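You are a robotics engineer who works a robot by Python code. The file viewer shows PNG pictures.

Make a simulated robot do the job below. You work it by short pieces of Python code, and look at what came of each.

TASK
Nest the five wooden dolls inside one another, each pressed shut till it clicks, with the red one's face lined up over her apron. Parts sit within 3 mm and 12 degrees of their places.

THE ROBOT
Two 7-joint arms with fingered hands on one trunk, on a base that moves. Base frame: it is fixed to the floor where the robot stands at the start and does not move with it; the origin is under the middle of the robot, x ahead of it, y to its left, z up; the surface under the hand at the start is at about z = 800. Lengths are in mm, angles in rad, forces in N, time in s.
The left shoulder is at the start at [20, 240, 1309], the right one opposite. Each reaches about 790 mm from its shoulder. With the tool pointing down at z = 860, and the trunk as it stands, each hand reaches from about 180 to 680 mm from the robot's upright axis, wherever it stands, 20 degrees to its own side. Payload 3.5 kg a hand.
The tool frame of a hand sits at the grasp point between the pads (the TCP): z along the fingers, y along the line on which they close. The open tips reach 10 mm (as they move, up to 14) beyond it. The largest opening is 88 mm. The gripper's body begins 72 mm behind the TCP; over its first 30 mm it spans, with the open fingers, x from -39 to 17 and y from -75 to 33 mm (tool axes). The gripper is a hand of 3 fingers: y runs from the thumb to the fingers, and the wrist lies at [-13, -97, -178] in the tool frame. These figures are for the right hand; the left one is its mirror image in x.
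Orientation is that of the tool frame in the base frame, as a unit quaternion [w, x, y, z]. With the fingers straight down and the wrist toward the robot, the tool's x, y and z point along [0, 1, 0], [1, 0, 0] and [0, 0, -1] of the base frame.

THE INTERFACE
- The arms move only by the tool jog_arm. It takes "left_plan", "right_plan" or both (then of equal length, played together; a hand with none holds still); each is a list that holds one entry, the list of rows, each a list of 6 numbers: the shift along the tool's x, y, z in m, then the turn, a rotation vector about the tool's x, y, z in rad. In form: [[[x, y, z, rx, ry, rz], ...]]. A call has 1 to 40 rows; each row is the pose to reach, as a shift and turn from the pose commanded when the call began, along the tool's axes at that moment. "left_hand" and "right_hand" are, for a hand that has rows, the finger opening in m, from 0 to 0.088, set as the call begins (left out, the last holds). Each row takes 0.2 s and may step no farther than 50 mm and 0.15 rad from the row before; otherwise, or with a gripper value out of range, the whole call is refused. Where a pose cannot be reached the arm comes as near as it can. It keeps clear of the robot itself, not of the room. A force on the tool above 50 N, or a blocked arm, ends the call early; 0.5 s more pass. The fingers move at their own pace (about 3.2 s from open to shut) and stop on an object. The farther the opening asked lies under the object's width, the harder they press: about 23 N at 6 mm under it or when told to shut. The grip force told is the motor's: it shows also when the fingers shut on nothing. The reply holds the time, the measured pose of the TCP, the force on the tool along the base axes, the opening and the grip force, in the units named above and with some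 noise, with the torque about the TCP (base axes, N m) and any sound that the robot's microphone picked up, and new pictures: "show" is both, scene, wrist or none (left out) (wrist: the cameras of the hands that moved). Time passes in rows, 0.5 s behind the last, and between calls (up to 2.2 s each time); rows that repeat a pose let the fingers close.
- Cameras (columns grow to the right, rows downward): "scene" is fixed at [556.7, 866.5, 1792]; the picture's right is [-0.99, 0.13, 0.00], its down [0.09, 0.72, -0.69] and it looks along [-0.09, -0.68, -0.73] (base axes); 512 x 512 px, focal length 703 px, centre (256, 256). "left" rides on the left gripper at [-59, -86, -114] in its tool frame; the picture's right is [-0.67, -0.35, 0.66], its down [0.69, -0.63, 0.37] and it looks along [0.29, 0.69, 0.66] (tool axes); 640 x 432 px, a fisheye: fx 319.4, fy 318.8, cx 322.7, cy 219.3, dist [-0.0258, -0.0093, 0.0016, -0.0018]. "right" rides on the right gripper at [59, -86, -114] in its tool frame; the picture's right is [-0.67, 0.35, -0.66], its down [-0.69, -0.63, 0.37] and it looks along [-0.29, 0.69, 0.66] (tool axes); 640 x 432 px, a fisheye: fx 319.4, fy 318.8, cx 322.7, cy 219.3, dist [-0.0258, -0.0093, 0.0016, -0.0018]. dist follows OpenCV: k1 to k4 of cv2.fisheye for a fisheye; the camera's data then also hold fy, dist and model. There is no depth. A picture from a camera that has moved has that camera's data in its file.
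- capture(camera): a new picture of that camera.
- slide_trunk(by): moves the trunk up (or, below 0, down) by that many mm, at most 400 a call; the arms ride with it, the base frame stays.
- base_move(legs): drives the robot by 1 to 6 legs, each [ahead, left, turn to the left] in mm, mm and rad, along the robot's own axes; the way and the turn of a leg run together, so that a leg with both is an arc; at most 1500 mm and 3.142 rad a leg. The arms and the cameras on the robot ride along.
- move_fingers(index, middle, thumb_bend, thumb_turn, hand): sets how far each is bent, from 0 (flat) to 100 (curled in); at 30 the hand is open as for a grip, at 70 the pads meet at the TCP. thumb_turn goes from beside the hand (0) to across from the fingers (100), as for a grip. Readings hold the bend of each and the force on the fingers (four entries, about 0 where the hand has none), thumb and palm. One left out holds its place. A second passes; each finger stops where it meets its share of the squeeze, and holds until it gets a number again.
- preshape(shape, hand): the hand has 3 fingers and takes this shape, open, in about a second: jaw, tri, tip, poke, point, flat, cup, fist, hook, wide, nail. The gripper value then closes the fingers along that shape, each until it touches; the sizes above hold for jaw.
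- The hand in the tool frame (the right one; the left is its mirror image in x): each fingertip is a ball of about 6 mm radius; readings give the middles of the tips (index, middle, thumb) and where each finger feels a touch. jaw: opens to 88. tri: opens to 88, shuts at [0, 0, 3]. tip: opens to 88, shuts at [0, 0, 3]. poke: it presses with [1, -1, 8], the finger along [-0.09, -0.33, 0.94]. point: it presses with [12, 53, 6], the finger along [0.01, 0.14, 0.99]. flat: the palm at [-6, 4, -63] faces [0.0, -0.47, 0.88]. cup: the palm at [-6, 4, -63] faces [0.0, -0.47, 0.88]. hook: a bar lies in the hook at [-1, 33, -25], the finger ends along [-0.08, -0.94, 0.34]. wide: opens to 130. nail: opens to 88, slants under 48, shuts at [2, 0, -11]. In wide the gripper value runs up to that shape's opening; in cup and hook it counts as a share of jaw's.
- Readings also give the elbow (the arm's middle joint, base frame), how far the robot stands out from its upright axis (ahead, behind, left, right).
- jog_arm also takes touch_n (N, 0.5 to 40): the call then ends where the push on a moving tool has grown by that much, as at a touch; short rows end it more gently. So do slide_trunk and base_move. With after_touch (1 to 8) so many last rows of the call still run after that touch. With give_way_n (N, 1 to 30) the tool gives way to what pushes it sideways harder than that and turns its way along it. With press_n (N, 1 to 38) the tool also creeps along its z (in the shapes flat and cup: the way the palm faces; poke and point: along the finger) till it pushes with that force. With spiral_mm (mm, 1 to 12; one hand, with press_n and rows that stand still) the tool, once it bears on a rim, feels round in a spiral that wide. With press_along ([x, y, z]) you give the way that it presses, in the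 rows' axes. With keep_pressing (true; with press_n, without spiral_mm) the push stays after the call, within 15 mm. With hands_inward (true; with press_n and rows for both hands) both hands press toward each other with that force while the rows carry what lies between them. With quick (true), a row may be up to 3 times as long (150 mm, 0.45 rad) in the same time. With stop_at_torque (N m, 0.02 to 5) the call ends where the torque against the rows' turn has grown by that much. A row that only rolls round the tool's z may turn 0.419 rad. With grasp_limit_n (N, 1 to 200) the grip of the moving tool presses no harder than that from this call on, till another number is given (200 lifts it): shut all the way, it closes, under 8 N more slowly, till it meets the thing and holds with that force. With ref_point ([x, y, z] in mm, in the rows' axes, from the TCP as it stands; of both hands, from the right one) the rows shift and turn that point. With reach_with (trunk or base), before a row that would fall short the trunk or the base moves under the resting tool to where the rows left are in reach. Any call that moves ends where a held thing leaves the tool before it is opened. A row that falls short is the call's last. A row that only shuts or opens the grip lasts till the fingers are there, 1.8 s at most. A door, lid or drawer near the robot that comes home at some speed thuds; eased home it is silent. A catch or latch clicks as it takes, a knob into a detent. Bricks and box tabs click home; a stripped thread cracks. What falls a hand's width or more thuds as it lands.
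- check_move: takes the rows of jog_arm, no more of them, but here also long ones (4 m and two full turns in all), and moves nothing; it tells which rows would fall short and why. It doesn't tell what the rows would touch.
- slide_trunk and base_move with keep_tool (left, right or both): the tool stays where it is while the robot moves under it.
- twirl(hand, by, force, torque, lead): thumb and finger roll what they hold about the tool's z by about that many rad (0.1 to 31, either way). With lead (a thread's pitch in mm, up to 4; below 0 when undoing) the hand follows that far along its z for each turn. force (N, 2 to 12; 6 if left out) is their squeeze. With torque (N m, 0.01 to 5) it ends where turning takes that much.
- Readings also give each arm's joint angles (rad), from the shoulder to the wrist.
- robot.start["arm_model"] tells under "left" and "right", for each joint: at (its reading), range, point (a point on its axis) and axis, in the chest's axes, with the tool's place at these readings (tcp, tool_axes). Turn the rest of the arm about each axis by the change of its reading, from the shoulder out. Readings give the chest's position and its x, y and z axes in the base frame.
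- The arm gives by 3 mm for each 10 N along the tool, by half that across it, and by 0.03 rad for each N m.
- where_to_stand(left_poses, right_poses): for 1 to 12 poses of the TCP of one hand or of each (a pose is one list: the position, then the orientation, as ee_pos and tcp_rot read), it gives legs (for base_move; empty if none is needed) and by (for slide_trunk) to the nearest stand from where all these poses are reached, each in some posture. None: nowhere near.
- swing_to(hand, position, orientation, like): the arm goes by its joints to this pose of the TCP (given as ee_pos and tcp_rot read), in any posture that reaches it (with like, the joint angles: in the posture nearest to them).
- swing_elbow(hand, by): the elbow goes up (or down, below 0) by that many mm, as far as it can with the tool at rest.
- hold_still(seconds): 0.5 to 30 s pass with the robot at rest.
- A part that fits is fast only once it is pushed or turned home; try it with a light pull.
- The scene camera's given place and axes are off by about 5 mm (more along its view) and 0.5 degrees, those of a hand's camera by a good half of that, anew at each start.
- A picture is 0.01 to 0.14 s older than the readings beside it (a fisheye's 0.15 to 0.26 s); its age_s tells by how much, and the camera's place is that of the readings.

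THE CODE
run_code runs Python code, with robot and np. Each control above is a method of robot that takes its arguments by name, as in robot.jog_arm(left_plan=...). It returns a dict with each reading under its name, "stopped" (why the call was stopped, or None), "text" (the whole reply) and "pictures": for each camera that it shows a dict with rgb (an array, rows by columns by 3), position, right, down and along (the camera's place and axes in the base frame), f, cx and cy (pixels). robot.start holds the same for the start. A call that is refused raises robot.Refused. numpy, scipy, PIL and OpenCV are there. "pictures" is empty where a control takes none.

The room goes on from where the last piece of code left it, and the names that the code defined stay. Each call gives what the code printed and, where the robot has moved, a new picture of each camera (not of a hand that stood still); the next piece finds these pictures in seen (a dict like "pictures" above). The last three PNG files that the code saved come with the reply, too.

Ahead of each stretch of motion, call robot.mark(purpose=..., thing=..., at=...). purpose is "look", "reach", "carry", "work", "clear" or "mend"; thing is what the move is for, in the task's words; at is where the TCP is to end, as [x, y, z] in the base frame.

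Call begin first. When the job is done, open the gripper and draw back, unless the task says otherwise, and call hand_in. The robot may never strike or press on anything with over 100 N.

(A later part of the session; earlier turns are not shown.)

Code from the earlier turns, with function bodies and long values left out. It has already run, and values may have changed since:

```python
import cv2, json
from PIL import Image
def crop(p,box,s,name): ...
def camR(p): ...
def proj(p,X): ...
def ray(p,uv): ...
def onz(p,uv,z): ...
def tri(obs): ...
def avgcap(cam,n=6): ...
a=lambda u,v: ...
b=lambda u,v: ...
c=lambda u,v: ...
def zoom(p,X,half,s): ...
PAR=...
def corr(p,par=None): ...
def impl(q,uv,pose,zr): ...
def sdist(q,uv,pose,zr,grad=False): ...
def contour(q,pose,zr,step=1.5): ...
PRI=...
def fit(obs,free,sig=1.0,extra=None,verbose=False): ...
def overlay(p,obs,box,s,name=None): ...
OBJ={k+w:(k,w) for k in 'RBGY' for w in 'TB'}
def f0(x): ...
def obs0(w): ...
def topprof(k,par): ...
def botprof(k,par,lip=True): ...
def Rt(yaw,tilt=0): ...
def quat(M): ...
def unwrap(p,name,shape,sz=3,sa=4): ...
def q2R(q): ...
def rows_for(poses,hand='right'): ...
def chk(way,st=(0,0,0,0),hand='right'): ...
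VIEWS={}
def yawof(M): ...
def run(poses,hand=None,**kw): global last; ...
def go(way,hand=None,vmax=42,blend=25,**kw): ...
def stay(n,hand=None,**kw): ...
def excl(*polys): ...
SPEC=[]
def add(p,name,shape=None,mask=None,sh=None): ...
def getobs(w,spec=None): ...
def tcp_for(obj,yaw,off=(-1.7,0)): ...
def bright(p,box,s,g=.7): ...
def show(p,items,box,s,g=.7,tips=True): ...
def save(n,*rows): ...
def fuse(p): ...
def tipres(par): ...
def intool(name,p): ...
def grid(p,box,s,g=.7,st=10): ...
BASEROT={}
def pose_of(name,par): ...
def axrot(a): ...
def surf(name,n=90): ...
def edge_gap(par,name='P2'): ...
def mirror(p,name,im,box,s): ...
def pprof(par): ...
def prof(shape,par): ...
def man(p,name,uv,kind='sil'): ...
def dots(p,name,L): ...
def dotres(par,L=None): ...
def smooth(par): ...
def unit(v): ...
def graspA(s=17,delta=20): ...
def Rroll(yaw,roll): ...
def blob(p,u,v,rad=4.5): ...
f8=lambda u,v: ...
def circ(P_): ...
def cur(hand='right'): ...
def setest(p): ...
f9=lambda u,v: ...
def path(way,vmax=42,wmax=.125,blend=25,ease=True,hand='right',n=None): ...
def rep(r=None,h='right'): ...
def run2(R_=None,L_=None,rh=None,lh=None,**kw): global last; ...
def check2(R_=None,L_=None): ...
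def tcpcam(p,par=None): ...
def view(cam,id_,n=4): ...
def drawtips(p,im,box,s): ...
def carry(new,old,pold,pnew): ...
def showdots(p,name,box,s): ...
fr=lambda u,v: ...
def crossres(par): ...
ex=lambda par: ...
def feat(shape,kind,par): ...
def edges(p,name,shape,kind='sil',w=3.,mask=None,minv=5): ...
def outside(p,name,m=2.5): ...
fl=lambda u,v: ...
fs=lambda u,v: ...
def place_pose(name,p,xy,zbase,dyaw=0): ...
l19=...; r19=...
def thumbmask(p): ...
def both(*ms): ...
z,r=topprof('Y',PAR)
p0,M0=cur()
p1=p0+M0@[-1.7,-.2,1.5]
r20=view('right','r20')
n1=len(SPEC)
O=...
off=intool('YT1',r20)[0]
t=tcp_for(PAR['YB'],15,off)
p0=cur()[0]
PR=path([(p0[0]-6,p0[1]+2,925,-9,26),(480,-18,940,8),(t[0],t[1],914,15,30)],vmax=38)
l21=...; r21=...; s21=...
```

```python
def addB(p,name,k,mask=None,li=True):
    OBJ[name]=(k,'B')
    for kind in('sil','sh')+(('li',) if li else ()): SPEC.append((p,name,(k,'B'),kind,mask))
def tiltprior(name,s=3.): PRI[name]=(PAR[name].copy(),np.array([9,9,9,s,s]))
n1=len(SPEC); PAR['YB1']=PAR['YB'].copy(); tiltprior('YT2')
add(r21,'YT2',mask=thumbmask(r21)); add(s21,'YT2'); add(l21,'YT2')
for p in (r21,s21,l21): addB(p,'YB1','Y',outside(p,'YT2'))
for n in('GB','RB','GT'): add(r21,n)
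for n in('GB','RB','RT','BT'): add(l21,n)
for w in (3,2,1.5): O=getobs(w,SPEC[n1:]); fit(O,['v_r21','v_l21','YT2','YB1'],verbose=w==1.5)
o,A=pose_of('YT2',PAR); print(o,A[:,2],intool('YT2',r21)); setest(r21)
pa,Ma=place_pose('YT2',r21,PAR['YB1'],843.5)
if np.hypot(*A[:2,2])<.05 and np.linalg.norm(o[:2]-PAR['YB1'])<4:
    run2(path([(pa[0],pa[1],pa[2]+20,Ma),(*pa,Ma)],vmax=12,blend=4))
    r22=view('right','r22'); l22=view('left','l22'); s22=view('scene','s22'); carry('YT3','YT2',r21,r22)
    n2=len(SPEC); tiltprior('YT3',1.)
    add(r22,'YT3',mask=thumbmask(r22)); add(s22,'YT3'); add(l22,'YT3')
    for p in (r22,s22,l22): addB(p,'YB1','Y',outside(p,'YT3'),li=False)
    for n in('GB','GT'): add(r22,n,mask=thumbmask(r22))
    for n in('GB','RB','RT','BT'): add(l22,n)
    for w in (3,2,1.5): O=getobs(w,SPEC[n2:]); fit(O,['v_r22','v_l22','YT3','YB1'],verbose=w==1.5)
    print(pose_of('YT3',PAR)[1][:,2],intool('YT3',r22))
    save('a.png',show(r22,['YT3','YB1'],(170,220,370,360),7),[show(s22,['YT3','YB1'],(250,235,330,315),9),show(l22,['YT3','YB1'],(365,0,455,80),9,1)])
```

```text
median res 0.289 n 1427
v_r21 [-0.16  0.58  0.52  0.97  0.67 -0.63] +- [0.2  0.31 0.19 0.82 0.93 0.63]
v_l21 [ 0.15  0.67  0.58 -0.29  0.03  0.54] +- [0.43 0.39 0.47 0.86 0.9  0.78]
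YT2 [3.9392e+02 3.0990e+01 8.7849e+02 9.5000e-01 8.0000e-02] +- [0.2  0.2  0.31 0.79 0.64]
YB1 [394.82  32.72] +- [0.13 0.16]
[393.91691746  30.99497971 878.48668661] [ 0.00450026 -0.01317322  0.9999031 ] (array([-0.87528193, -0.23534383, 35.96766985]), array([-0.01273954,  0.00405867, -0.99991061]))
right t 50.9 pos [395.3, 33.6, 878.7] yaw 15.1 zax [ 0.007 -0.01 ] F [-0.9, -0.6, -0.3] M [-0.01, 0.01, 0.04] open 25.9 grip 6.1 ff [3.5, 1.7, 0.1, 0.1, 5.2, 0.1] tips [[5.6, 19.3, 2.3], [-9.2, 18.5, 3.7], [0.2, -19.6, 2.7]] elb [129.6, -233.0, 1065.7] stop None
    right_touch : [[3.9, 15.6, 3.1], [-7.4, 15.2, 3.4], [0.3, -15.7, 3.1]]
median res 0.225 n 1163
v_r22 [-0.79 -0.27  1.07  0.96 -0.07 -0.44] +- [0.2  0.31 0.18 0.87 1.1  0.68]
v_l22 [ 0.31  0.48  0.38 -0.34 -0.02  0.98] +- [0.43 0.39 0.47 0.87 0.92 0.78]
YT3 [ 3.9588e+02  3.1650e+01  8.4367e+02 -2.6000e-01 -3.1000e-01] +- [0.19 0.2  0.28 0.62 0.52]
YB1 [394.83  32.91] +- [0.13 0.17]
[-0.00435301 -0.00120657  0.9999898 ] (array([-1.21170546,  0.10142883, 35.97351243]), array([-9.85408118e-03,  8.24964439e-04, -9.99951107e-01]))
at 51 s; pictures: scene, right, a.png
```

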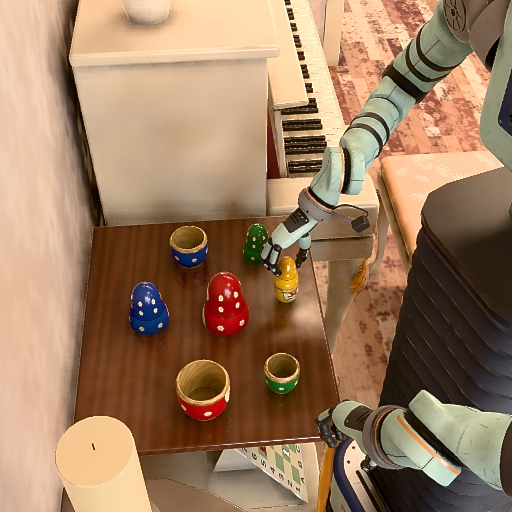

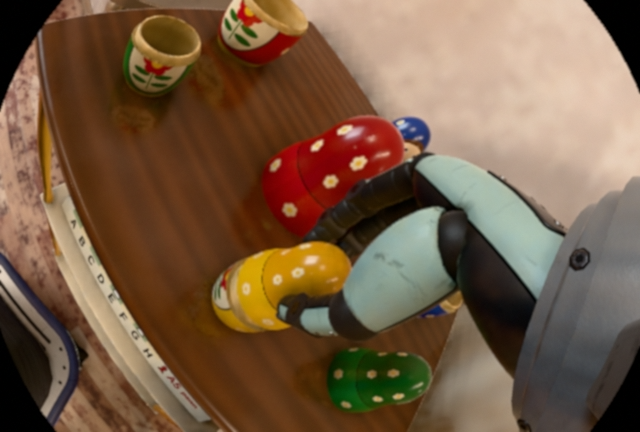

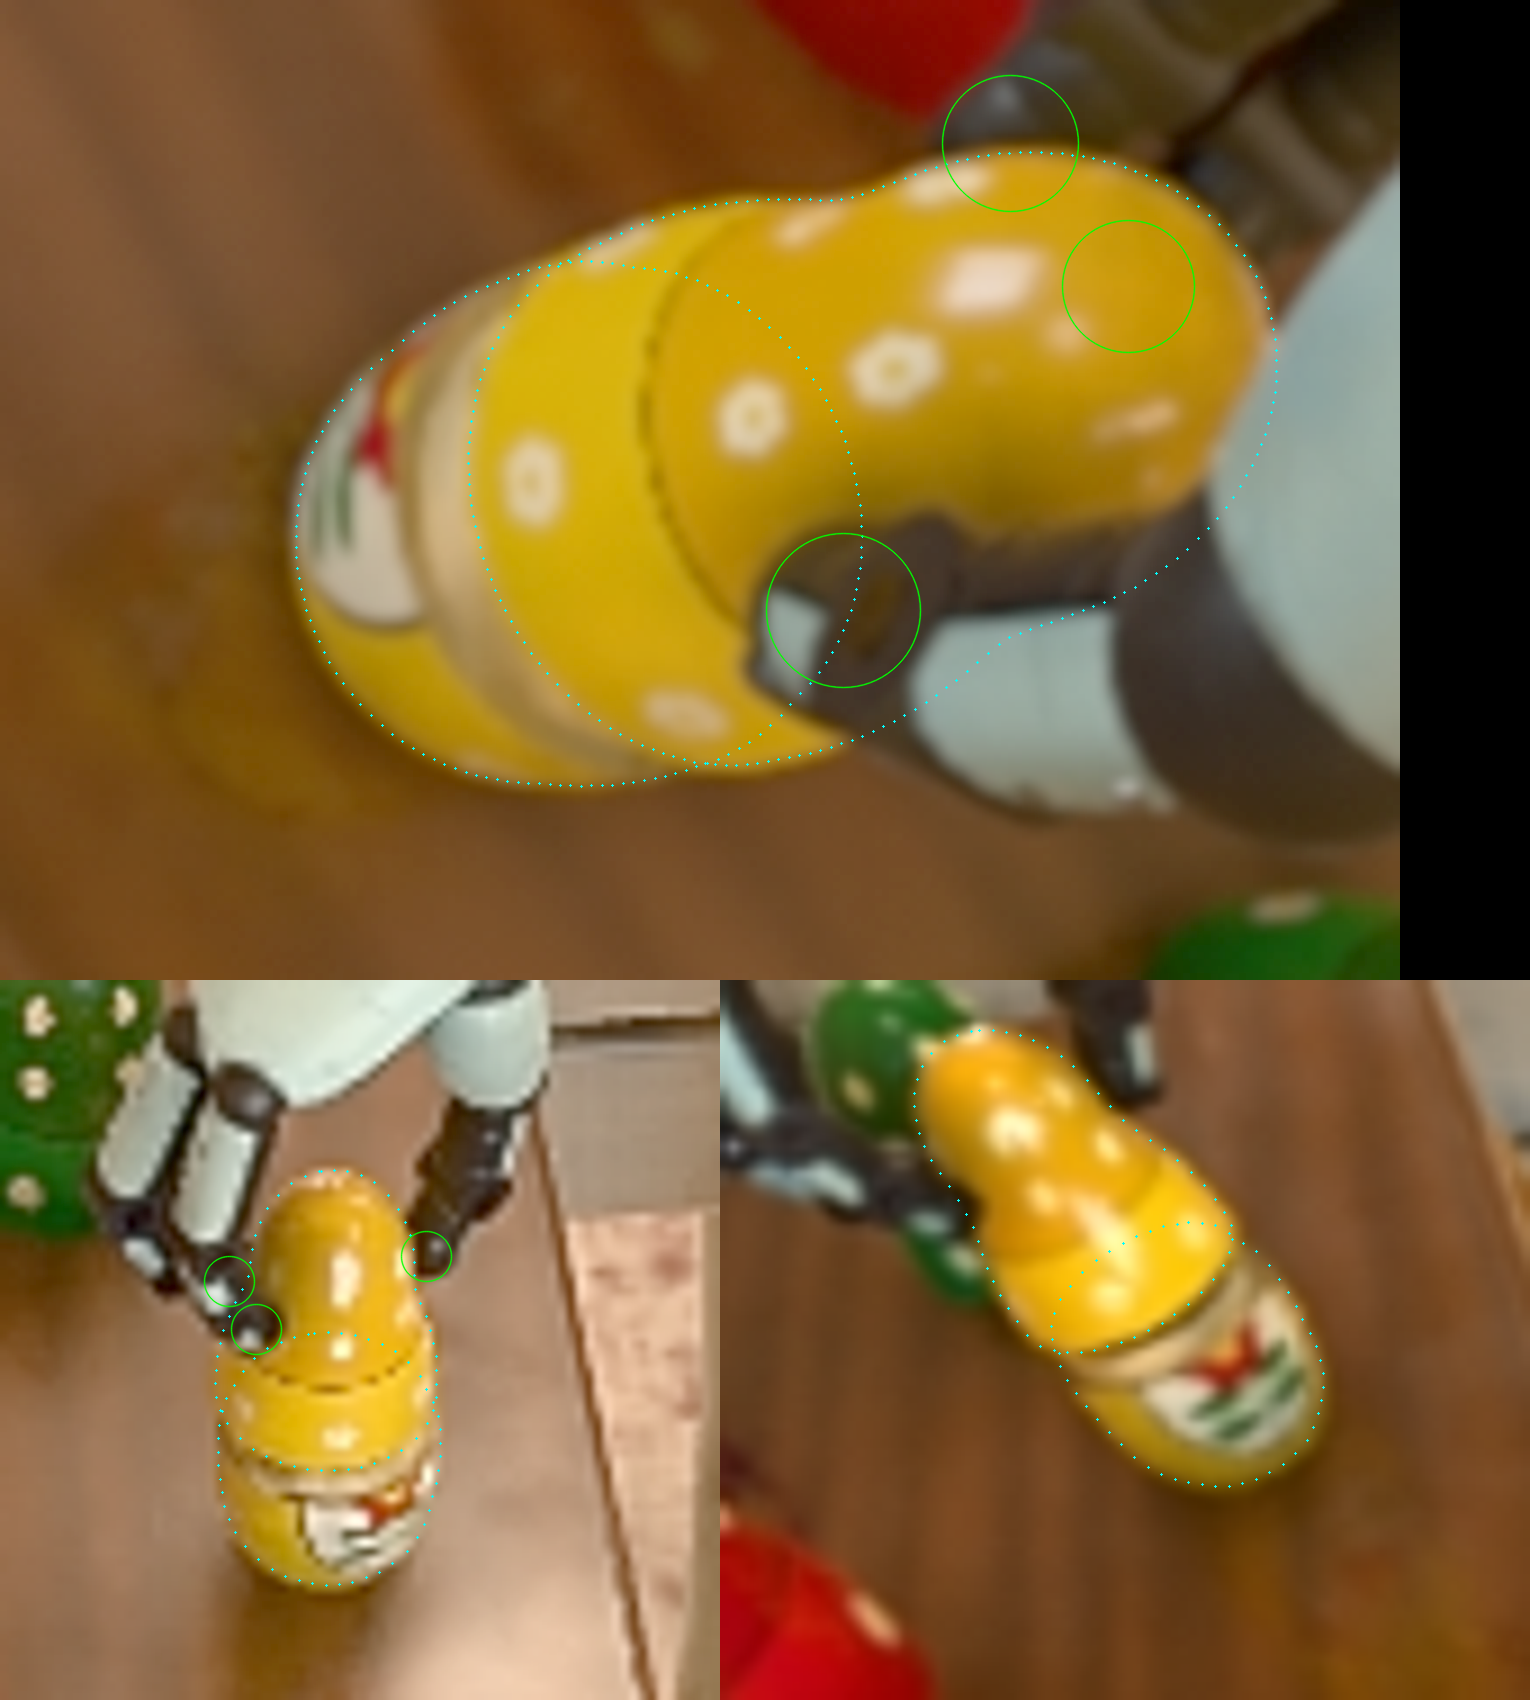

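```python
setest(r22); p0,M0=cur(); d=np.r_[PAR['YB1']-PAR['YT3'][:2],0]
robot.mark(purpose='work',thing='yellow doll, pressed shut',at=[float(v) for v in p0+d+[0,0,-10.6]])
run2([(p0+d+[0,0,-z],M0) for z in (1.5,3,4.5,6,7.2,8.4,9.6,10.8,12)],touch_n=4)
def look(tag,top,bot,prev,pprev,k,anch_r,anch_l,useL=True,bs=None,bl=None,br=(170,200,390,370)):
    r_=view('right','r'+tag); l_=view('left','l'+tag); s_=view('scene','s'+tag); carry(top,prev,pprev,r_)
    n2=len(SPEC); tiltprior(top,2.)
    if bot[1] not in PAR: PAR[bot[1]]=PAR[bot[0]].copy()
    b=bot[1]; ps=(r_,s_,l_) if useL else (r_,s_)
    for p in ps:
        tm=thumbmask(p) if p is r_ else (lambda e:np.ones(len(e),bool))
        add(p,top,mask=tm,sh=False); addB(p,b,k,both(outside(p,top),tm),li=False)
    for n in anch_r: add(r_,n,mask=both(thumbmask(r_),outside(r_,top)))
    if useL:
        for n in anch_l: add(l_,n,mask=outside(l_,top))
    for w in (4,2.5,1.5): O=getobs(w,SPEC[n2:]); fit(O,['v_r'+tag]+(['v_l'+tag] if useL else [])+[top,b],verbose=w==1.5)
    o,A=pose_of(top,PAR); print('offset',(o[:2]-PAR[b][:2]).round(2),'z over table',(o[2]-PAR['tz'][0]).round(2),'over seat',(o[2]-PAR['tz'][0]-PAR['s'+k][2]).round(2),'axis',A[:,2].round(3),'in tool',[v.round(3) for v in intool(top,r_)])
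    def bx(p,h):
        u,v=proj(corr(p),(o+A[:,2]*prof(OBJ[top],PAR)[0][-1]+np.r_[PAR[b][:2],PAR['tz']])/2)[0]; return (int(u-h),int(v-h),int(u+h),int(v+h))
    hs,ss={'Y':(45,9),'G':(58,7),'B':(58,7),'R':(80,5)}[k]
    save('a.png',show(r_,[top,b],br,1300//(br[2]-br[0])),[show(s_,[top,b],bx(s_,hs),ss,.8),show(l_,[top,b],bx(l_,hs),ss,1)])
    return r_,l_,s_
r23,l23,s23=look('23','YT4',('YB1','YB2'),'YT3',r22,'Y',['GB','GT'],['GB','RB','RT','BT'])
```

```text
right t 52.9 pos [393.6, 34.8, 869.0] yaw 15.1 zax [ 0.01 -0.01] F [0.3, -0.3, 2.2] M [0.04, 0.02, 0.01] open 26.5 grip 6.5 ff [3.5, 2.0, 0.1, 0.1, 5.6, 0.1] tips [[5.6, 19.3, 2.3], [-9.2, 18.5, 3.7], [0.2, -19.6, 2.7]] elb [133.6, -234.4, 1066.0] stop None
    right_touch : [[4.1, 15.1, 2.8], [-6.3, 14.8, 2.8], [0.2, -15.8, 3.6]]
    heard : snap
median res 0.246 n 1077
v_r23 [ 0.32  0.14  1.11  1.5  -0.31 -1.36] +- [0.2  0.31 0.19 0.88 1.12 0.7 ]
v_l23 [-0.01  0.62  0.15  0.03  0.29  0.09] +- [0.43 0.4  0.47 0.88 0.93 0.78]
YT4 [3.9528e+02 3.3030e+01 8.3392e+02 2.0000e-01 1.0000e-01] +- [0.21 0.2  0.3  0.74 0.62]
YB2 [394.51  33.04] +- [0.15 0.18]
offset [ 0.77 -0.02] z over table 33.1 over seat 0.79 axis [-0.004 -0.     1.   ] in tool [array([-1.265,  0.301, 36.054]), array([-0.01 ,  0.003, -1.   ])]
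Traceback (most recent call last):
  File "code48", line 23, in <module>
    r23,l23,s23=look('23','YT4',('YB1','YB2'),'YT3',r22,'Y',['GB','GT'],['GB','RB','RT','BT'])
                ~~~~^^^^^^^^^^^^^^^^^^^^^^^^^^^^^^^^^^^^^^^^^^^^^^^^^^^^^^^^^^^^^^^^^^^^^^^^^^
  File "code48", line 21, in look
    save('a.png',show(r_,[top,b],br,1300//(br[2]-br[0])),[show(s_,[top,b],bx(s_,hs),ss,.8),show(l_,[top,b],bx(l_,hs),ss,1)])
    ~~~~^^^^^^^^^^^^^^^^^^^^^^^^^^^^^^^^^^^^^^^^^^^^^^^^^^^^^^^^^^^^^^^^^^^^^^^^^^^^^^^^^^^^^^^^^^^^^^^^^^^^^^^^^^^^^^^^^^^^
  File "code13", line 13, in save
    rows=[np.hstack(r) if isinstance(r,list) else r for r in rows]; W=max(r.shape[1] for r in rows)
          ~~~~~~~~~^^^
ValueError: all the input array dimensions except for the concatenation axis must match exactly, but along dimension 0, the array at index 0 has size 810 and the array at index 1 has size 801
at 53 s; pictures: scene, right
```

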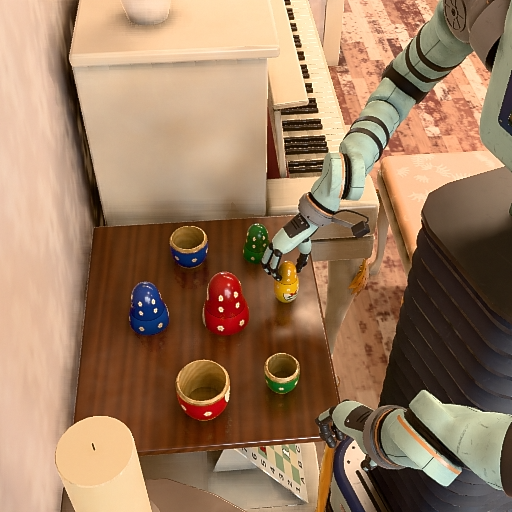

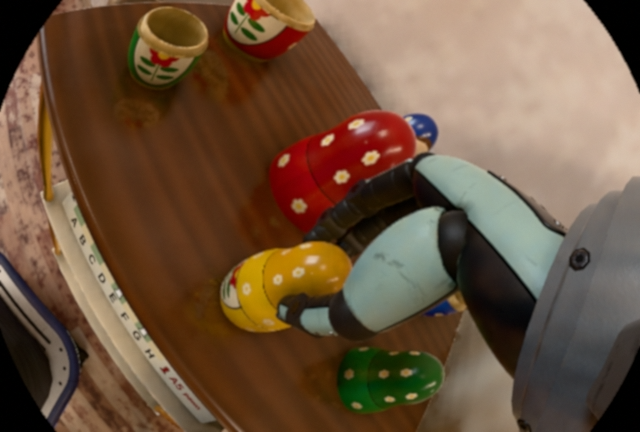

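```python
def save(n,*rows):
    def hs(r):
        H=max(a.shape[0] for a in r); return np.hstack([np.pad(a,((0,H-a.shape[0]),(0,0),(0,0))) for a in r])
    rows=[hs(r) if isinstance(r,list) else r for r in rows]; W=max(r.shape[1] for r in rows)
    Image.fromarray(np.vstack([np.pad(r,((0,0),(0,W-r.shape[1]),(0,0))) for r in rows])).save(n)
r23,l23,s23=VIEWS['r23'],VIEWS['l23'],VIEWS['s23']
save('a.png',show(r23,[],(190,220,370,350),7),[show(s23,[],(250,240,330,315),9,.9),show(l23,[],(365,0,455,75),9,1)])
```

```text
at 53 s; pictures: a.png
```

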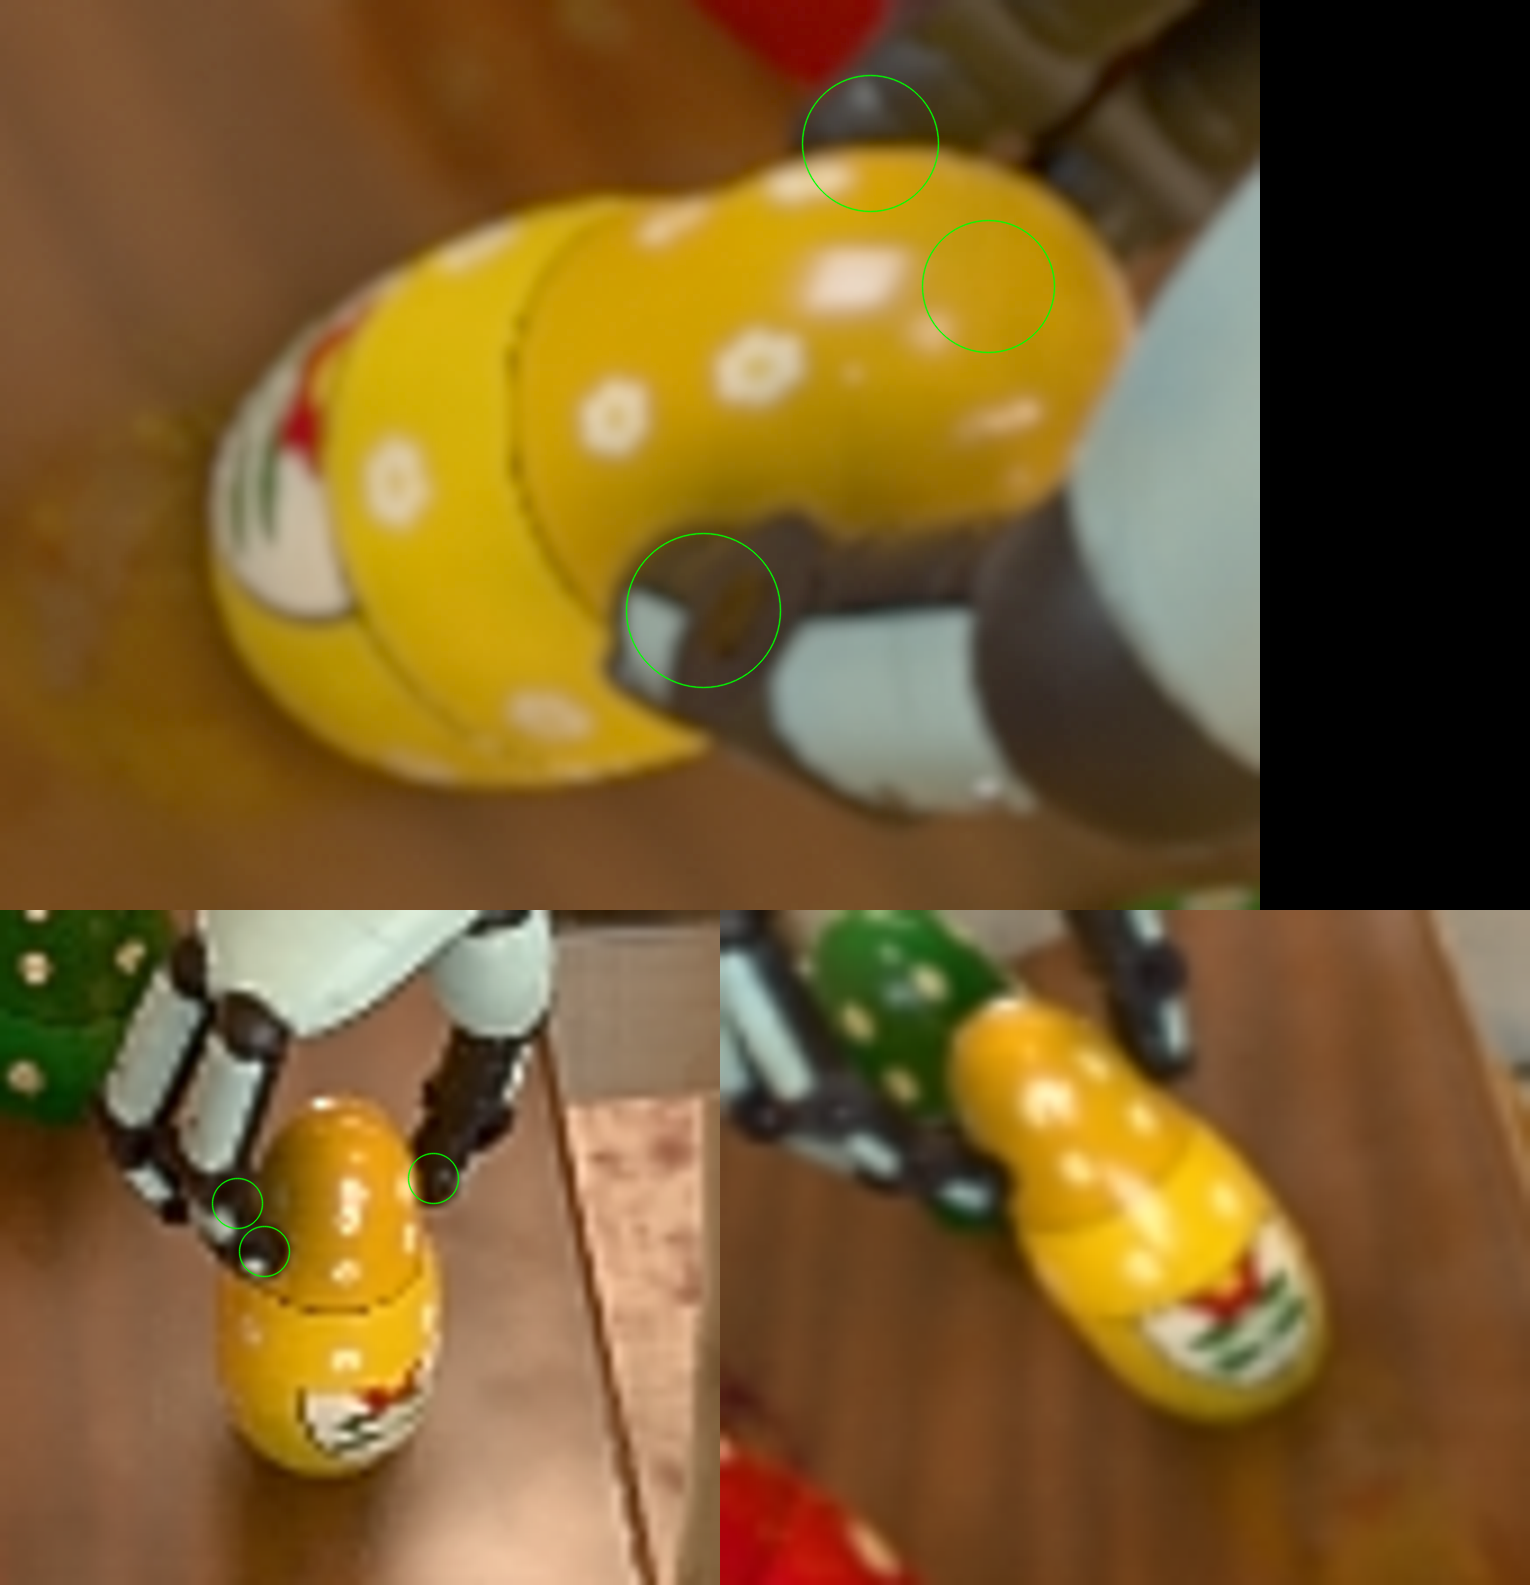

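```python
def shift(pa,pb,box,m=14):
    T=pa['rgb'][box[1]:box[3],box[0]:box[2]]; I=pb['rgb'][box[1]-m:box[3]+m,box[0]-m:box[2]+m]
    c_=cv2.matchTemplate(I,T,cv2.TM_CCOEFF_NORMED); _,mx,_,loc=cv2.minMaxLoc(c_); return loc[0]-m,loc[1]-m,round(mx,2)
def whole(new,top,p,k):
    o,A=pose_of(top,PAR); PAR[new]=np.r_[o-A[:,2]*PAR['s'+k][2],0,0]; BASEROT[new]=A; OBJ[new]=(k,'D')
whole('Y0','YT4',r23,'Y'); p0,M0=cur()
pa,Ma=place_pose('Y0',r23,PAR['GB'],858,dyaw=5)
robot.mark(purpose='work',thing='yellow doll, light pull to check the fit',at=[float(v) for v in p0+[0,0,9]])
run2(path([(*(p0+[0,0,9]),M0)],vmax=8))
r24=view('right','r24',2); sh=shift(r23,r24,(224,272,246,308)); print(sh)
if max(abs(sh[0]),abs(sh[1]))<=1 and sh[2]>.8:
    robot.mark(purpose='carry',thing='yellow doll into the green bottom',at=[float(pa[0]),float(pa[1]),874])
    run2(path([(p0[0]+2,p0[1]+25,925,M0,28),(pa[0]-10,pa[1]-50,938,Ma),(*pa,Ma,28)],vmax=36))
    r25,l25,s25=look('25','Y1',('GB','GB1'),'Y0',r23,'G',['RB'],['RB','BT'],br=(130,210,390,380))
```

```text
right t 53.9 pos [393.5, 34.6, 875.8] yaw 15.1 zax [ 0.01 -0.01] F [-0.1, -0.7, 0.1] M [0.04, 0.02, 0.03] open 27.2 grip 5.7 ff [3.5, 2.0, 0.0, 0.0, 4.9, 0.0] tips [[4.4, 19.5, 3.1], [-9.5, 17.2, 2.7], [0.9, -20.2, 2.4]] elb [133.1, -233.9, 1064.6] stop None
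    right_touch : [[2.5, 15.0, 2.8], [-7.0, 14.8, 3.2], [-0.9, -14.8, 3.0]]
(-1, -2, 0.97)
at 54 s; pictures: scene, right
```

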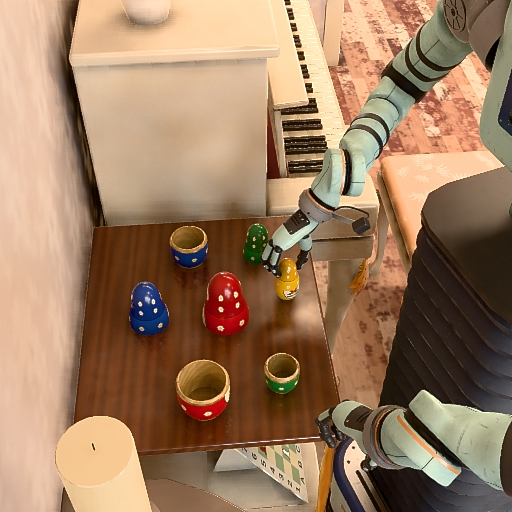

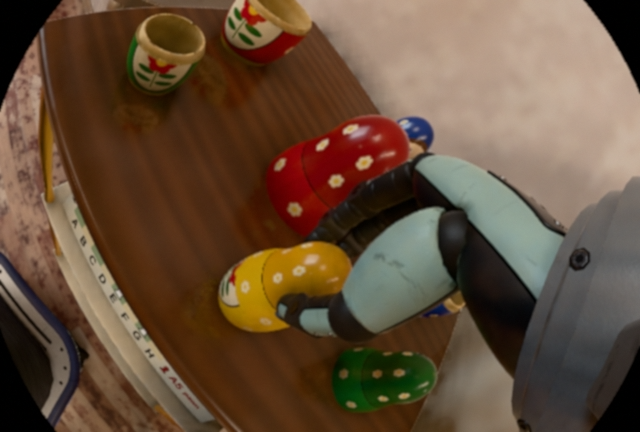

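```python
l24=view('left','l24'); s24=view('scene','s24')
save('a.png',[show(r23,[],(205,230,360,345),6),show(r24,[],(205,230,360,345),6)],[show(s24,[],(250,240,330,315),9,.9),show(l24,[],(365,0,455,75),9,1)])
```

```text
at 54 s; pictures: a.png
```

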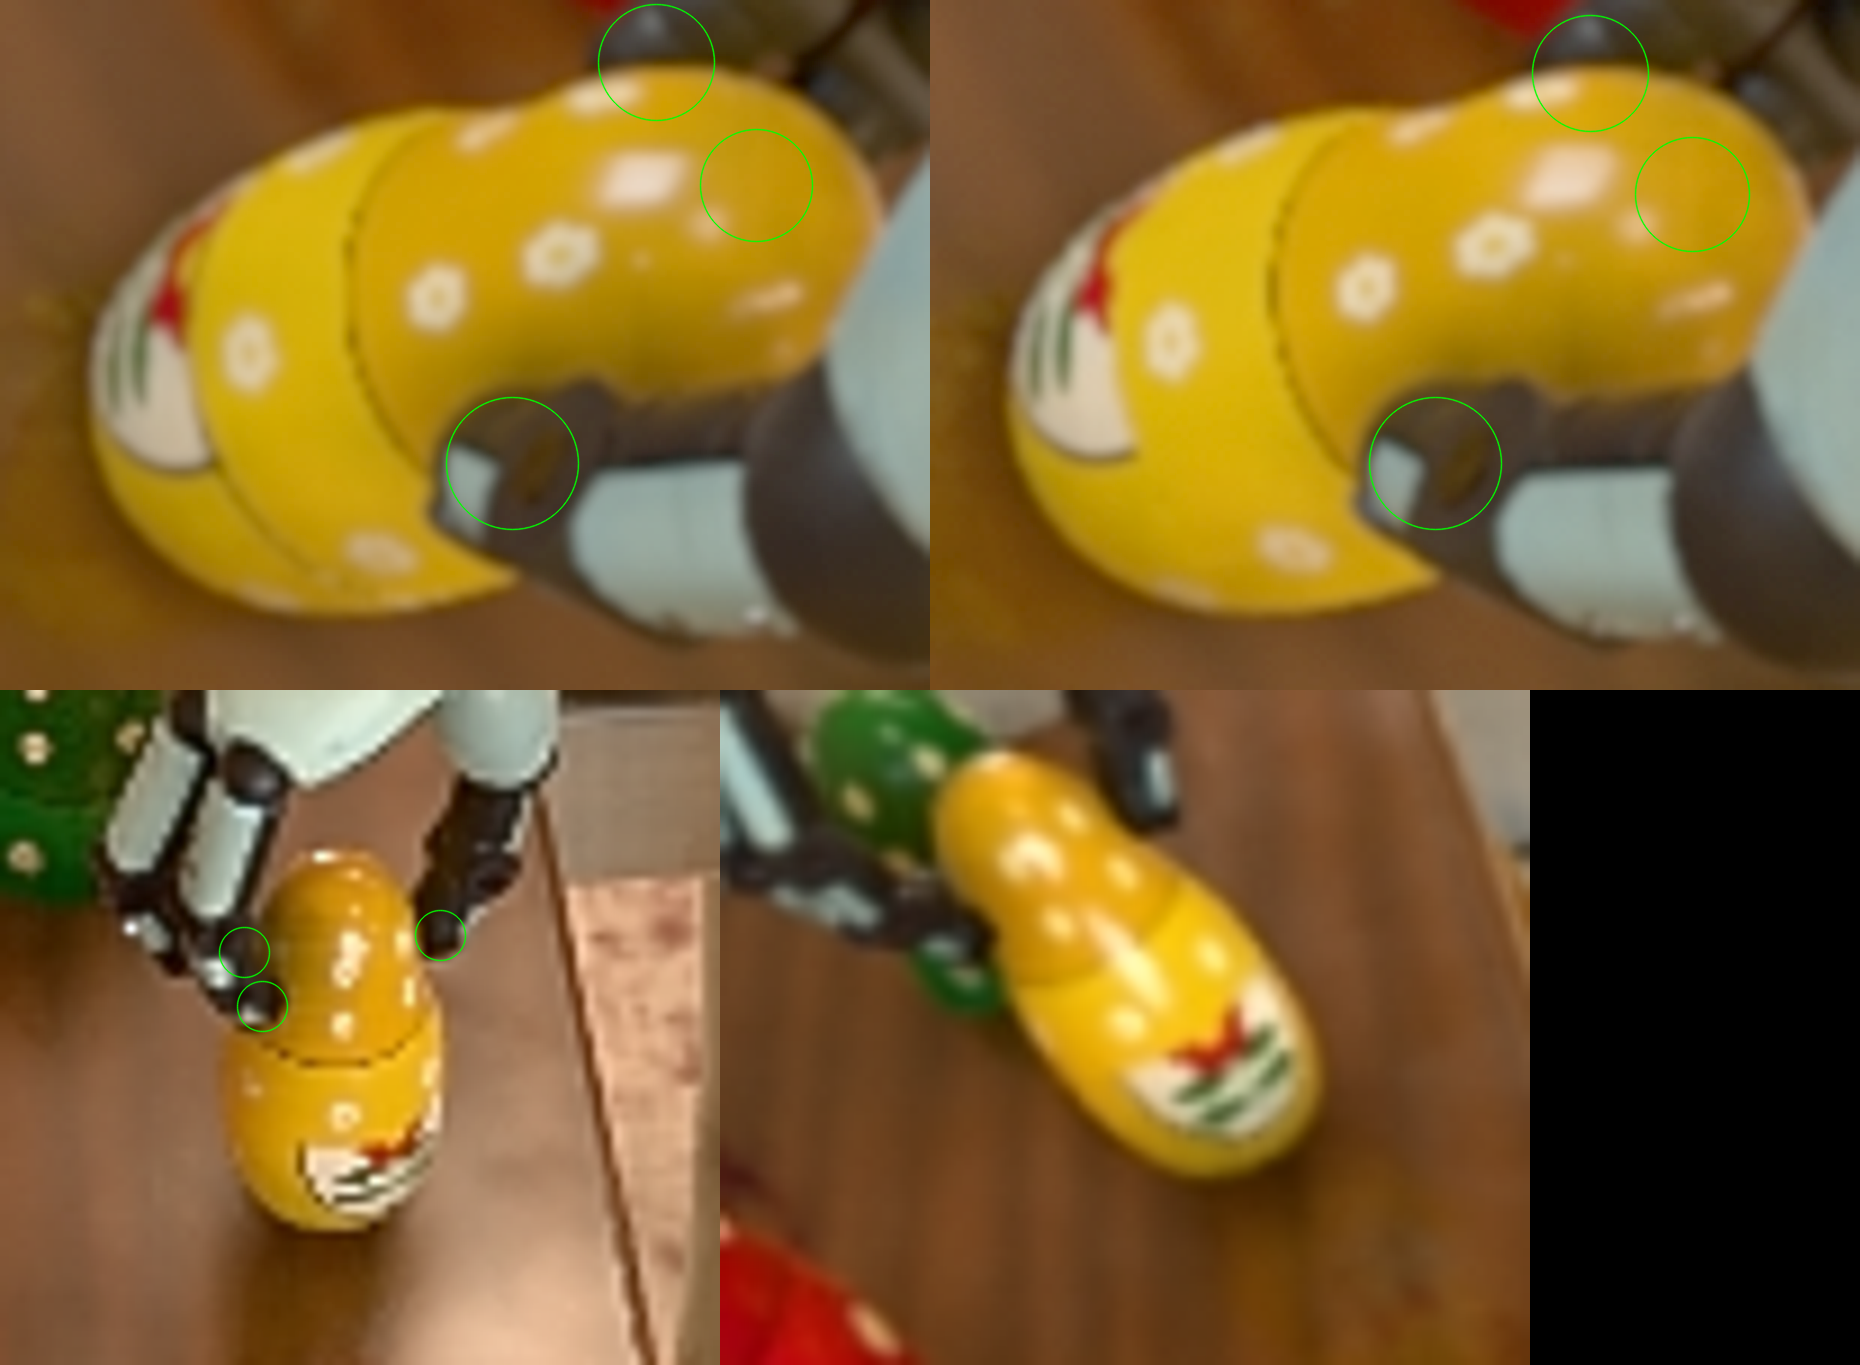

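```python
robot.mark(purpose='carry',thing='yellow doll into the green bottom',at=[float(pa[0]),float(pa[1]),874])
run2(path([(p0[0]+2,p0[1]+35,920,M0,32),(pa[0]-10,pa[1]-50,938,Ma),(*pa,Ma,28)],vmax=36))
r25,l25,s25=look('25','Y1',('GB','GB1'),'Y0',r23,'G',['RB'],['RB','BT'],br=(130,210,390,380))
print(shift(r24,r25,(238,262,310,300)))
```

```text
right t 56.0 pos [432.4, 219.9, 927.0] yaw 20.0 zax [ 0.008 -0.01 ] F [0.3, 0.7, -0.2] M [0.01, 0.01, -0.02] open 25.0 grip 5.8 ff [3.3, 2.1, 0.1, 0.0, 4.9, 0.0] tips [[5.5, 18.1, 4.1], [-9.7, 17.4, 2.8], [0.7, -19.9, 3.4]] elb [217.4, -72.4, 1030.8] stop None
    right_touch : [[3.5, 14.9, 3.9], [-6.8, 14.8, 3.0], [0.0, -15.5, 3.7]]
median res 0.267 n 975
v_r25 [-0.43 -0.56 -1.2  -0.02  0.46 -0.29] +- [0.31 0.31 0.34 1.14 1.01 1.03]
v_l25 [-0.14  0.95 -0.75  0.59  0.62  0.28] +- [0.43 0.48 0.49 0.99 0.96 0.9 ]
Y1 [432.99 216.6  857.1   -1.2    0.91] +- [0.23 0.23 0.27 0.46 0.39]
GB1 [432.34 217.62] +- [0.19 0.18]
offset [ 0.66 -1.01] z over table 56.27 over seat 14.36 axis [0.    0.015 1.   ] in tool [array([-1.889, -1.191, 68.42 ]), array([ 0.003,  0.009, -1.   ])]
(0, 2, 0.96)
at 56 s; pictures: scene, right, a.png
```

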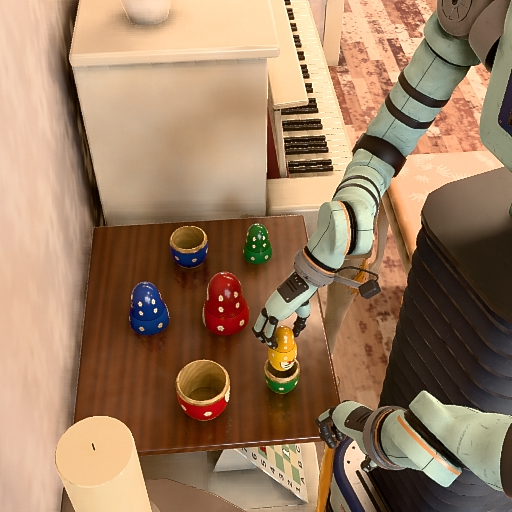

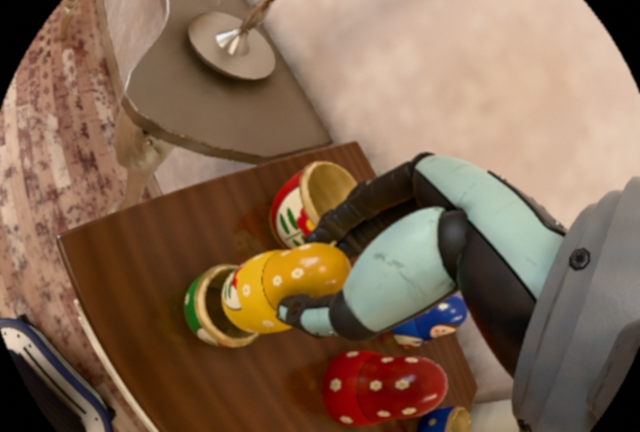

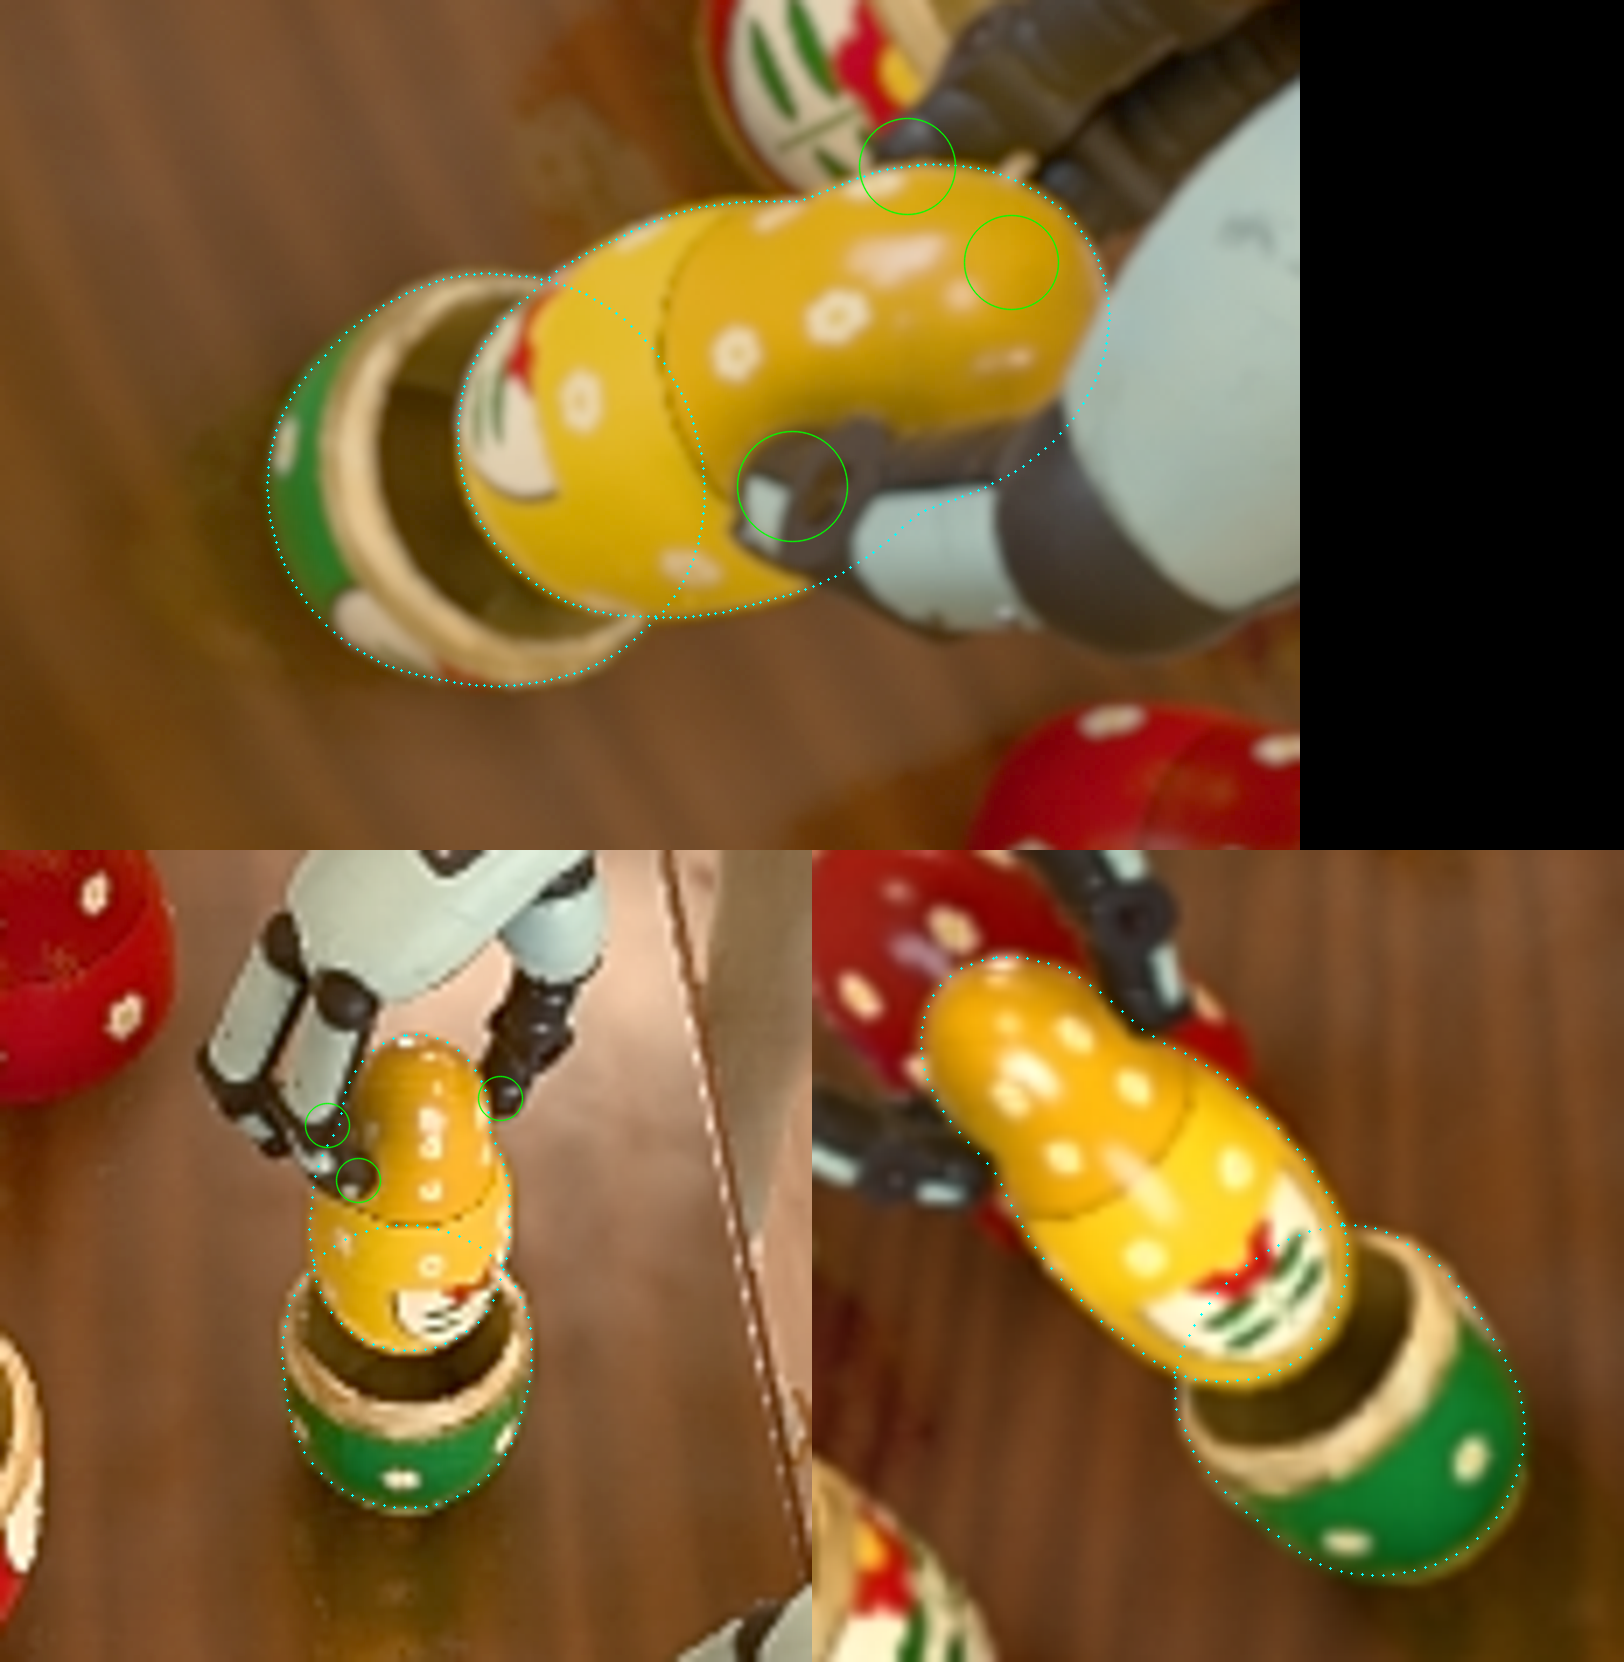

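```python
def insert(name,p,bot,k,thing,zend=802.5):
    setest(p); lip=PAR['tz'][0]+PAR['s'+k][2]+PAR['s'+k][3]
    pa,Ma=place_pose(name,p,PAR[bot],lip); pb,_=place_pose(name,p,PAR[bot],zend)
    robot.mark(purpose='carry',thing=thing,at=[float(v) for v in pb+[0,0,1.5]])
    run2(path([(*pa,Ma),(*(pb+[0,0,5]),Ma),(*pb,Ma,2.0)],vmax=5,blend=2),touch_n=3); print(pb)
insert('Y1',r25,'GB1','G','yellow doll into the green bottom')
r26=view('right','r26'); l26=view('left','l26'); carry('Y2','Y1',r25,r26); print(pose_of('Y2',PAR)[0])
save('a.png',[show(r26,['Y2','GB1'],(180,220,370,360),5),show(l26,['Y2','GB1'],(350,60,450,170),7,1)])
```

```text
right t 59.0 pos [431.5, 218.8, 872.6] yaw 19.9 zax [0.006 0.005] F [-0.9, 0.0, 1.3] M [-0.01, 0.03, 0.02] open 25.1 grip 5.9 ff [3.3, 2.4, 0.1, 0.1, 5.3, 0.0] tips [[5.5, 18.1, 4.1], [-9.7, 17.4, 2.8], [0.7, -19.9, 3.4]] elb [216.9, -84.3, 1027.3] stop None
    right_touch : [[4.3, 15.1, 3.9], [-6.5, 14.2, 2.9], [-0.4, -15.9, 2.4]]
[432.28905468 219.37460733 870.93407198]
[431.67222467 216.83848969 804.14815335]
at 59 s; pictures: scene, right, a.png
```

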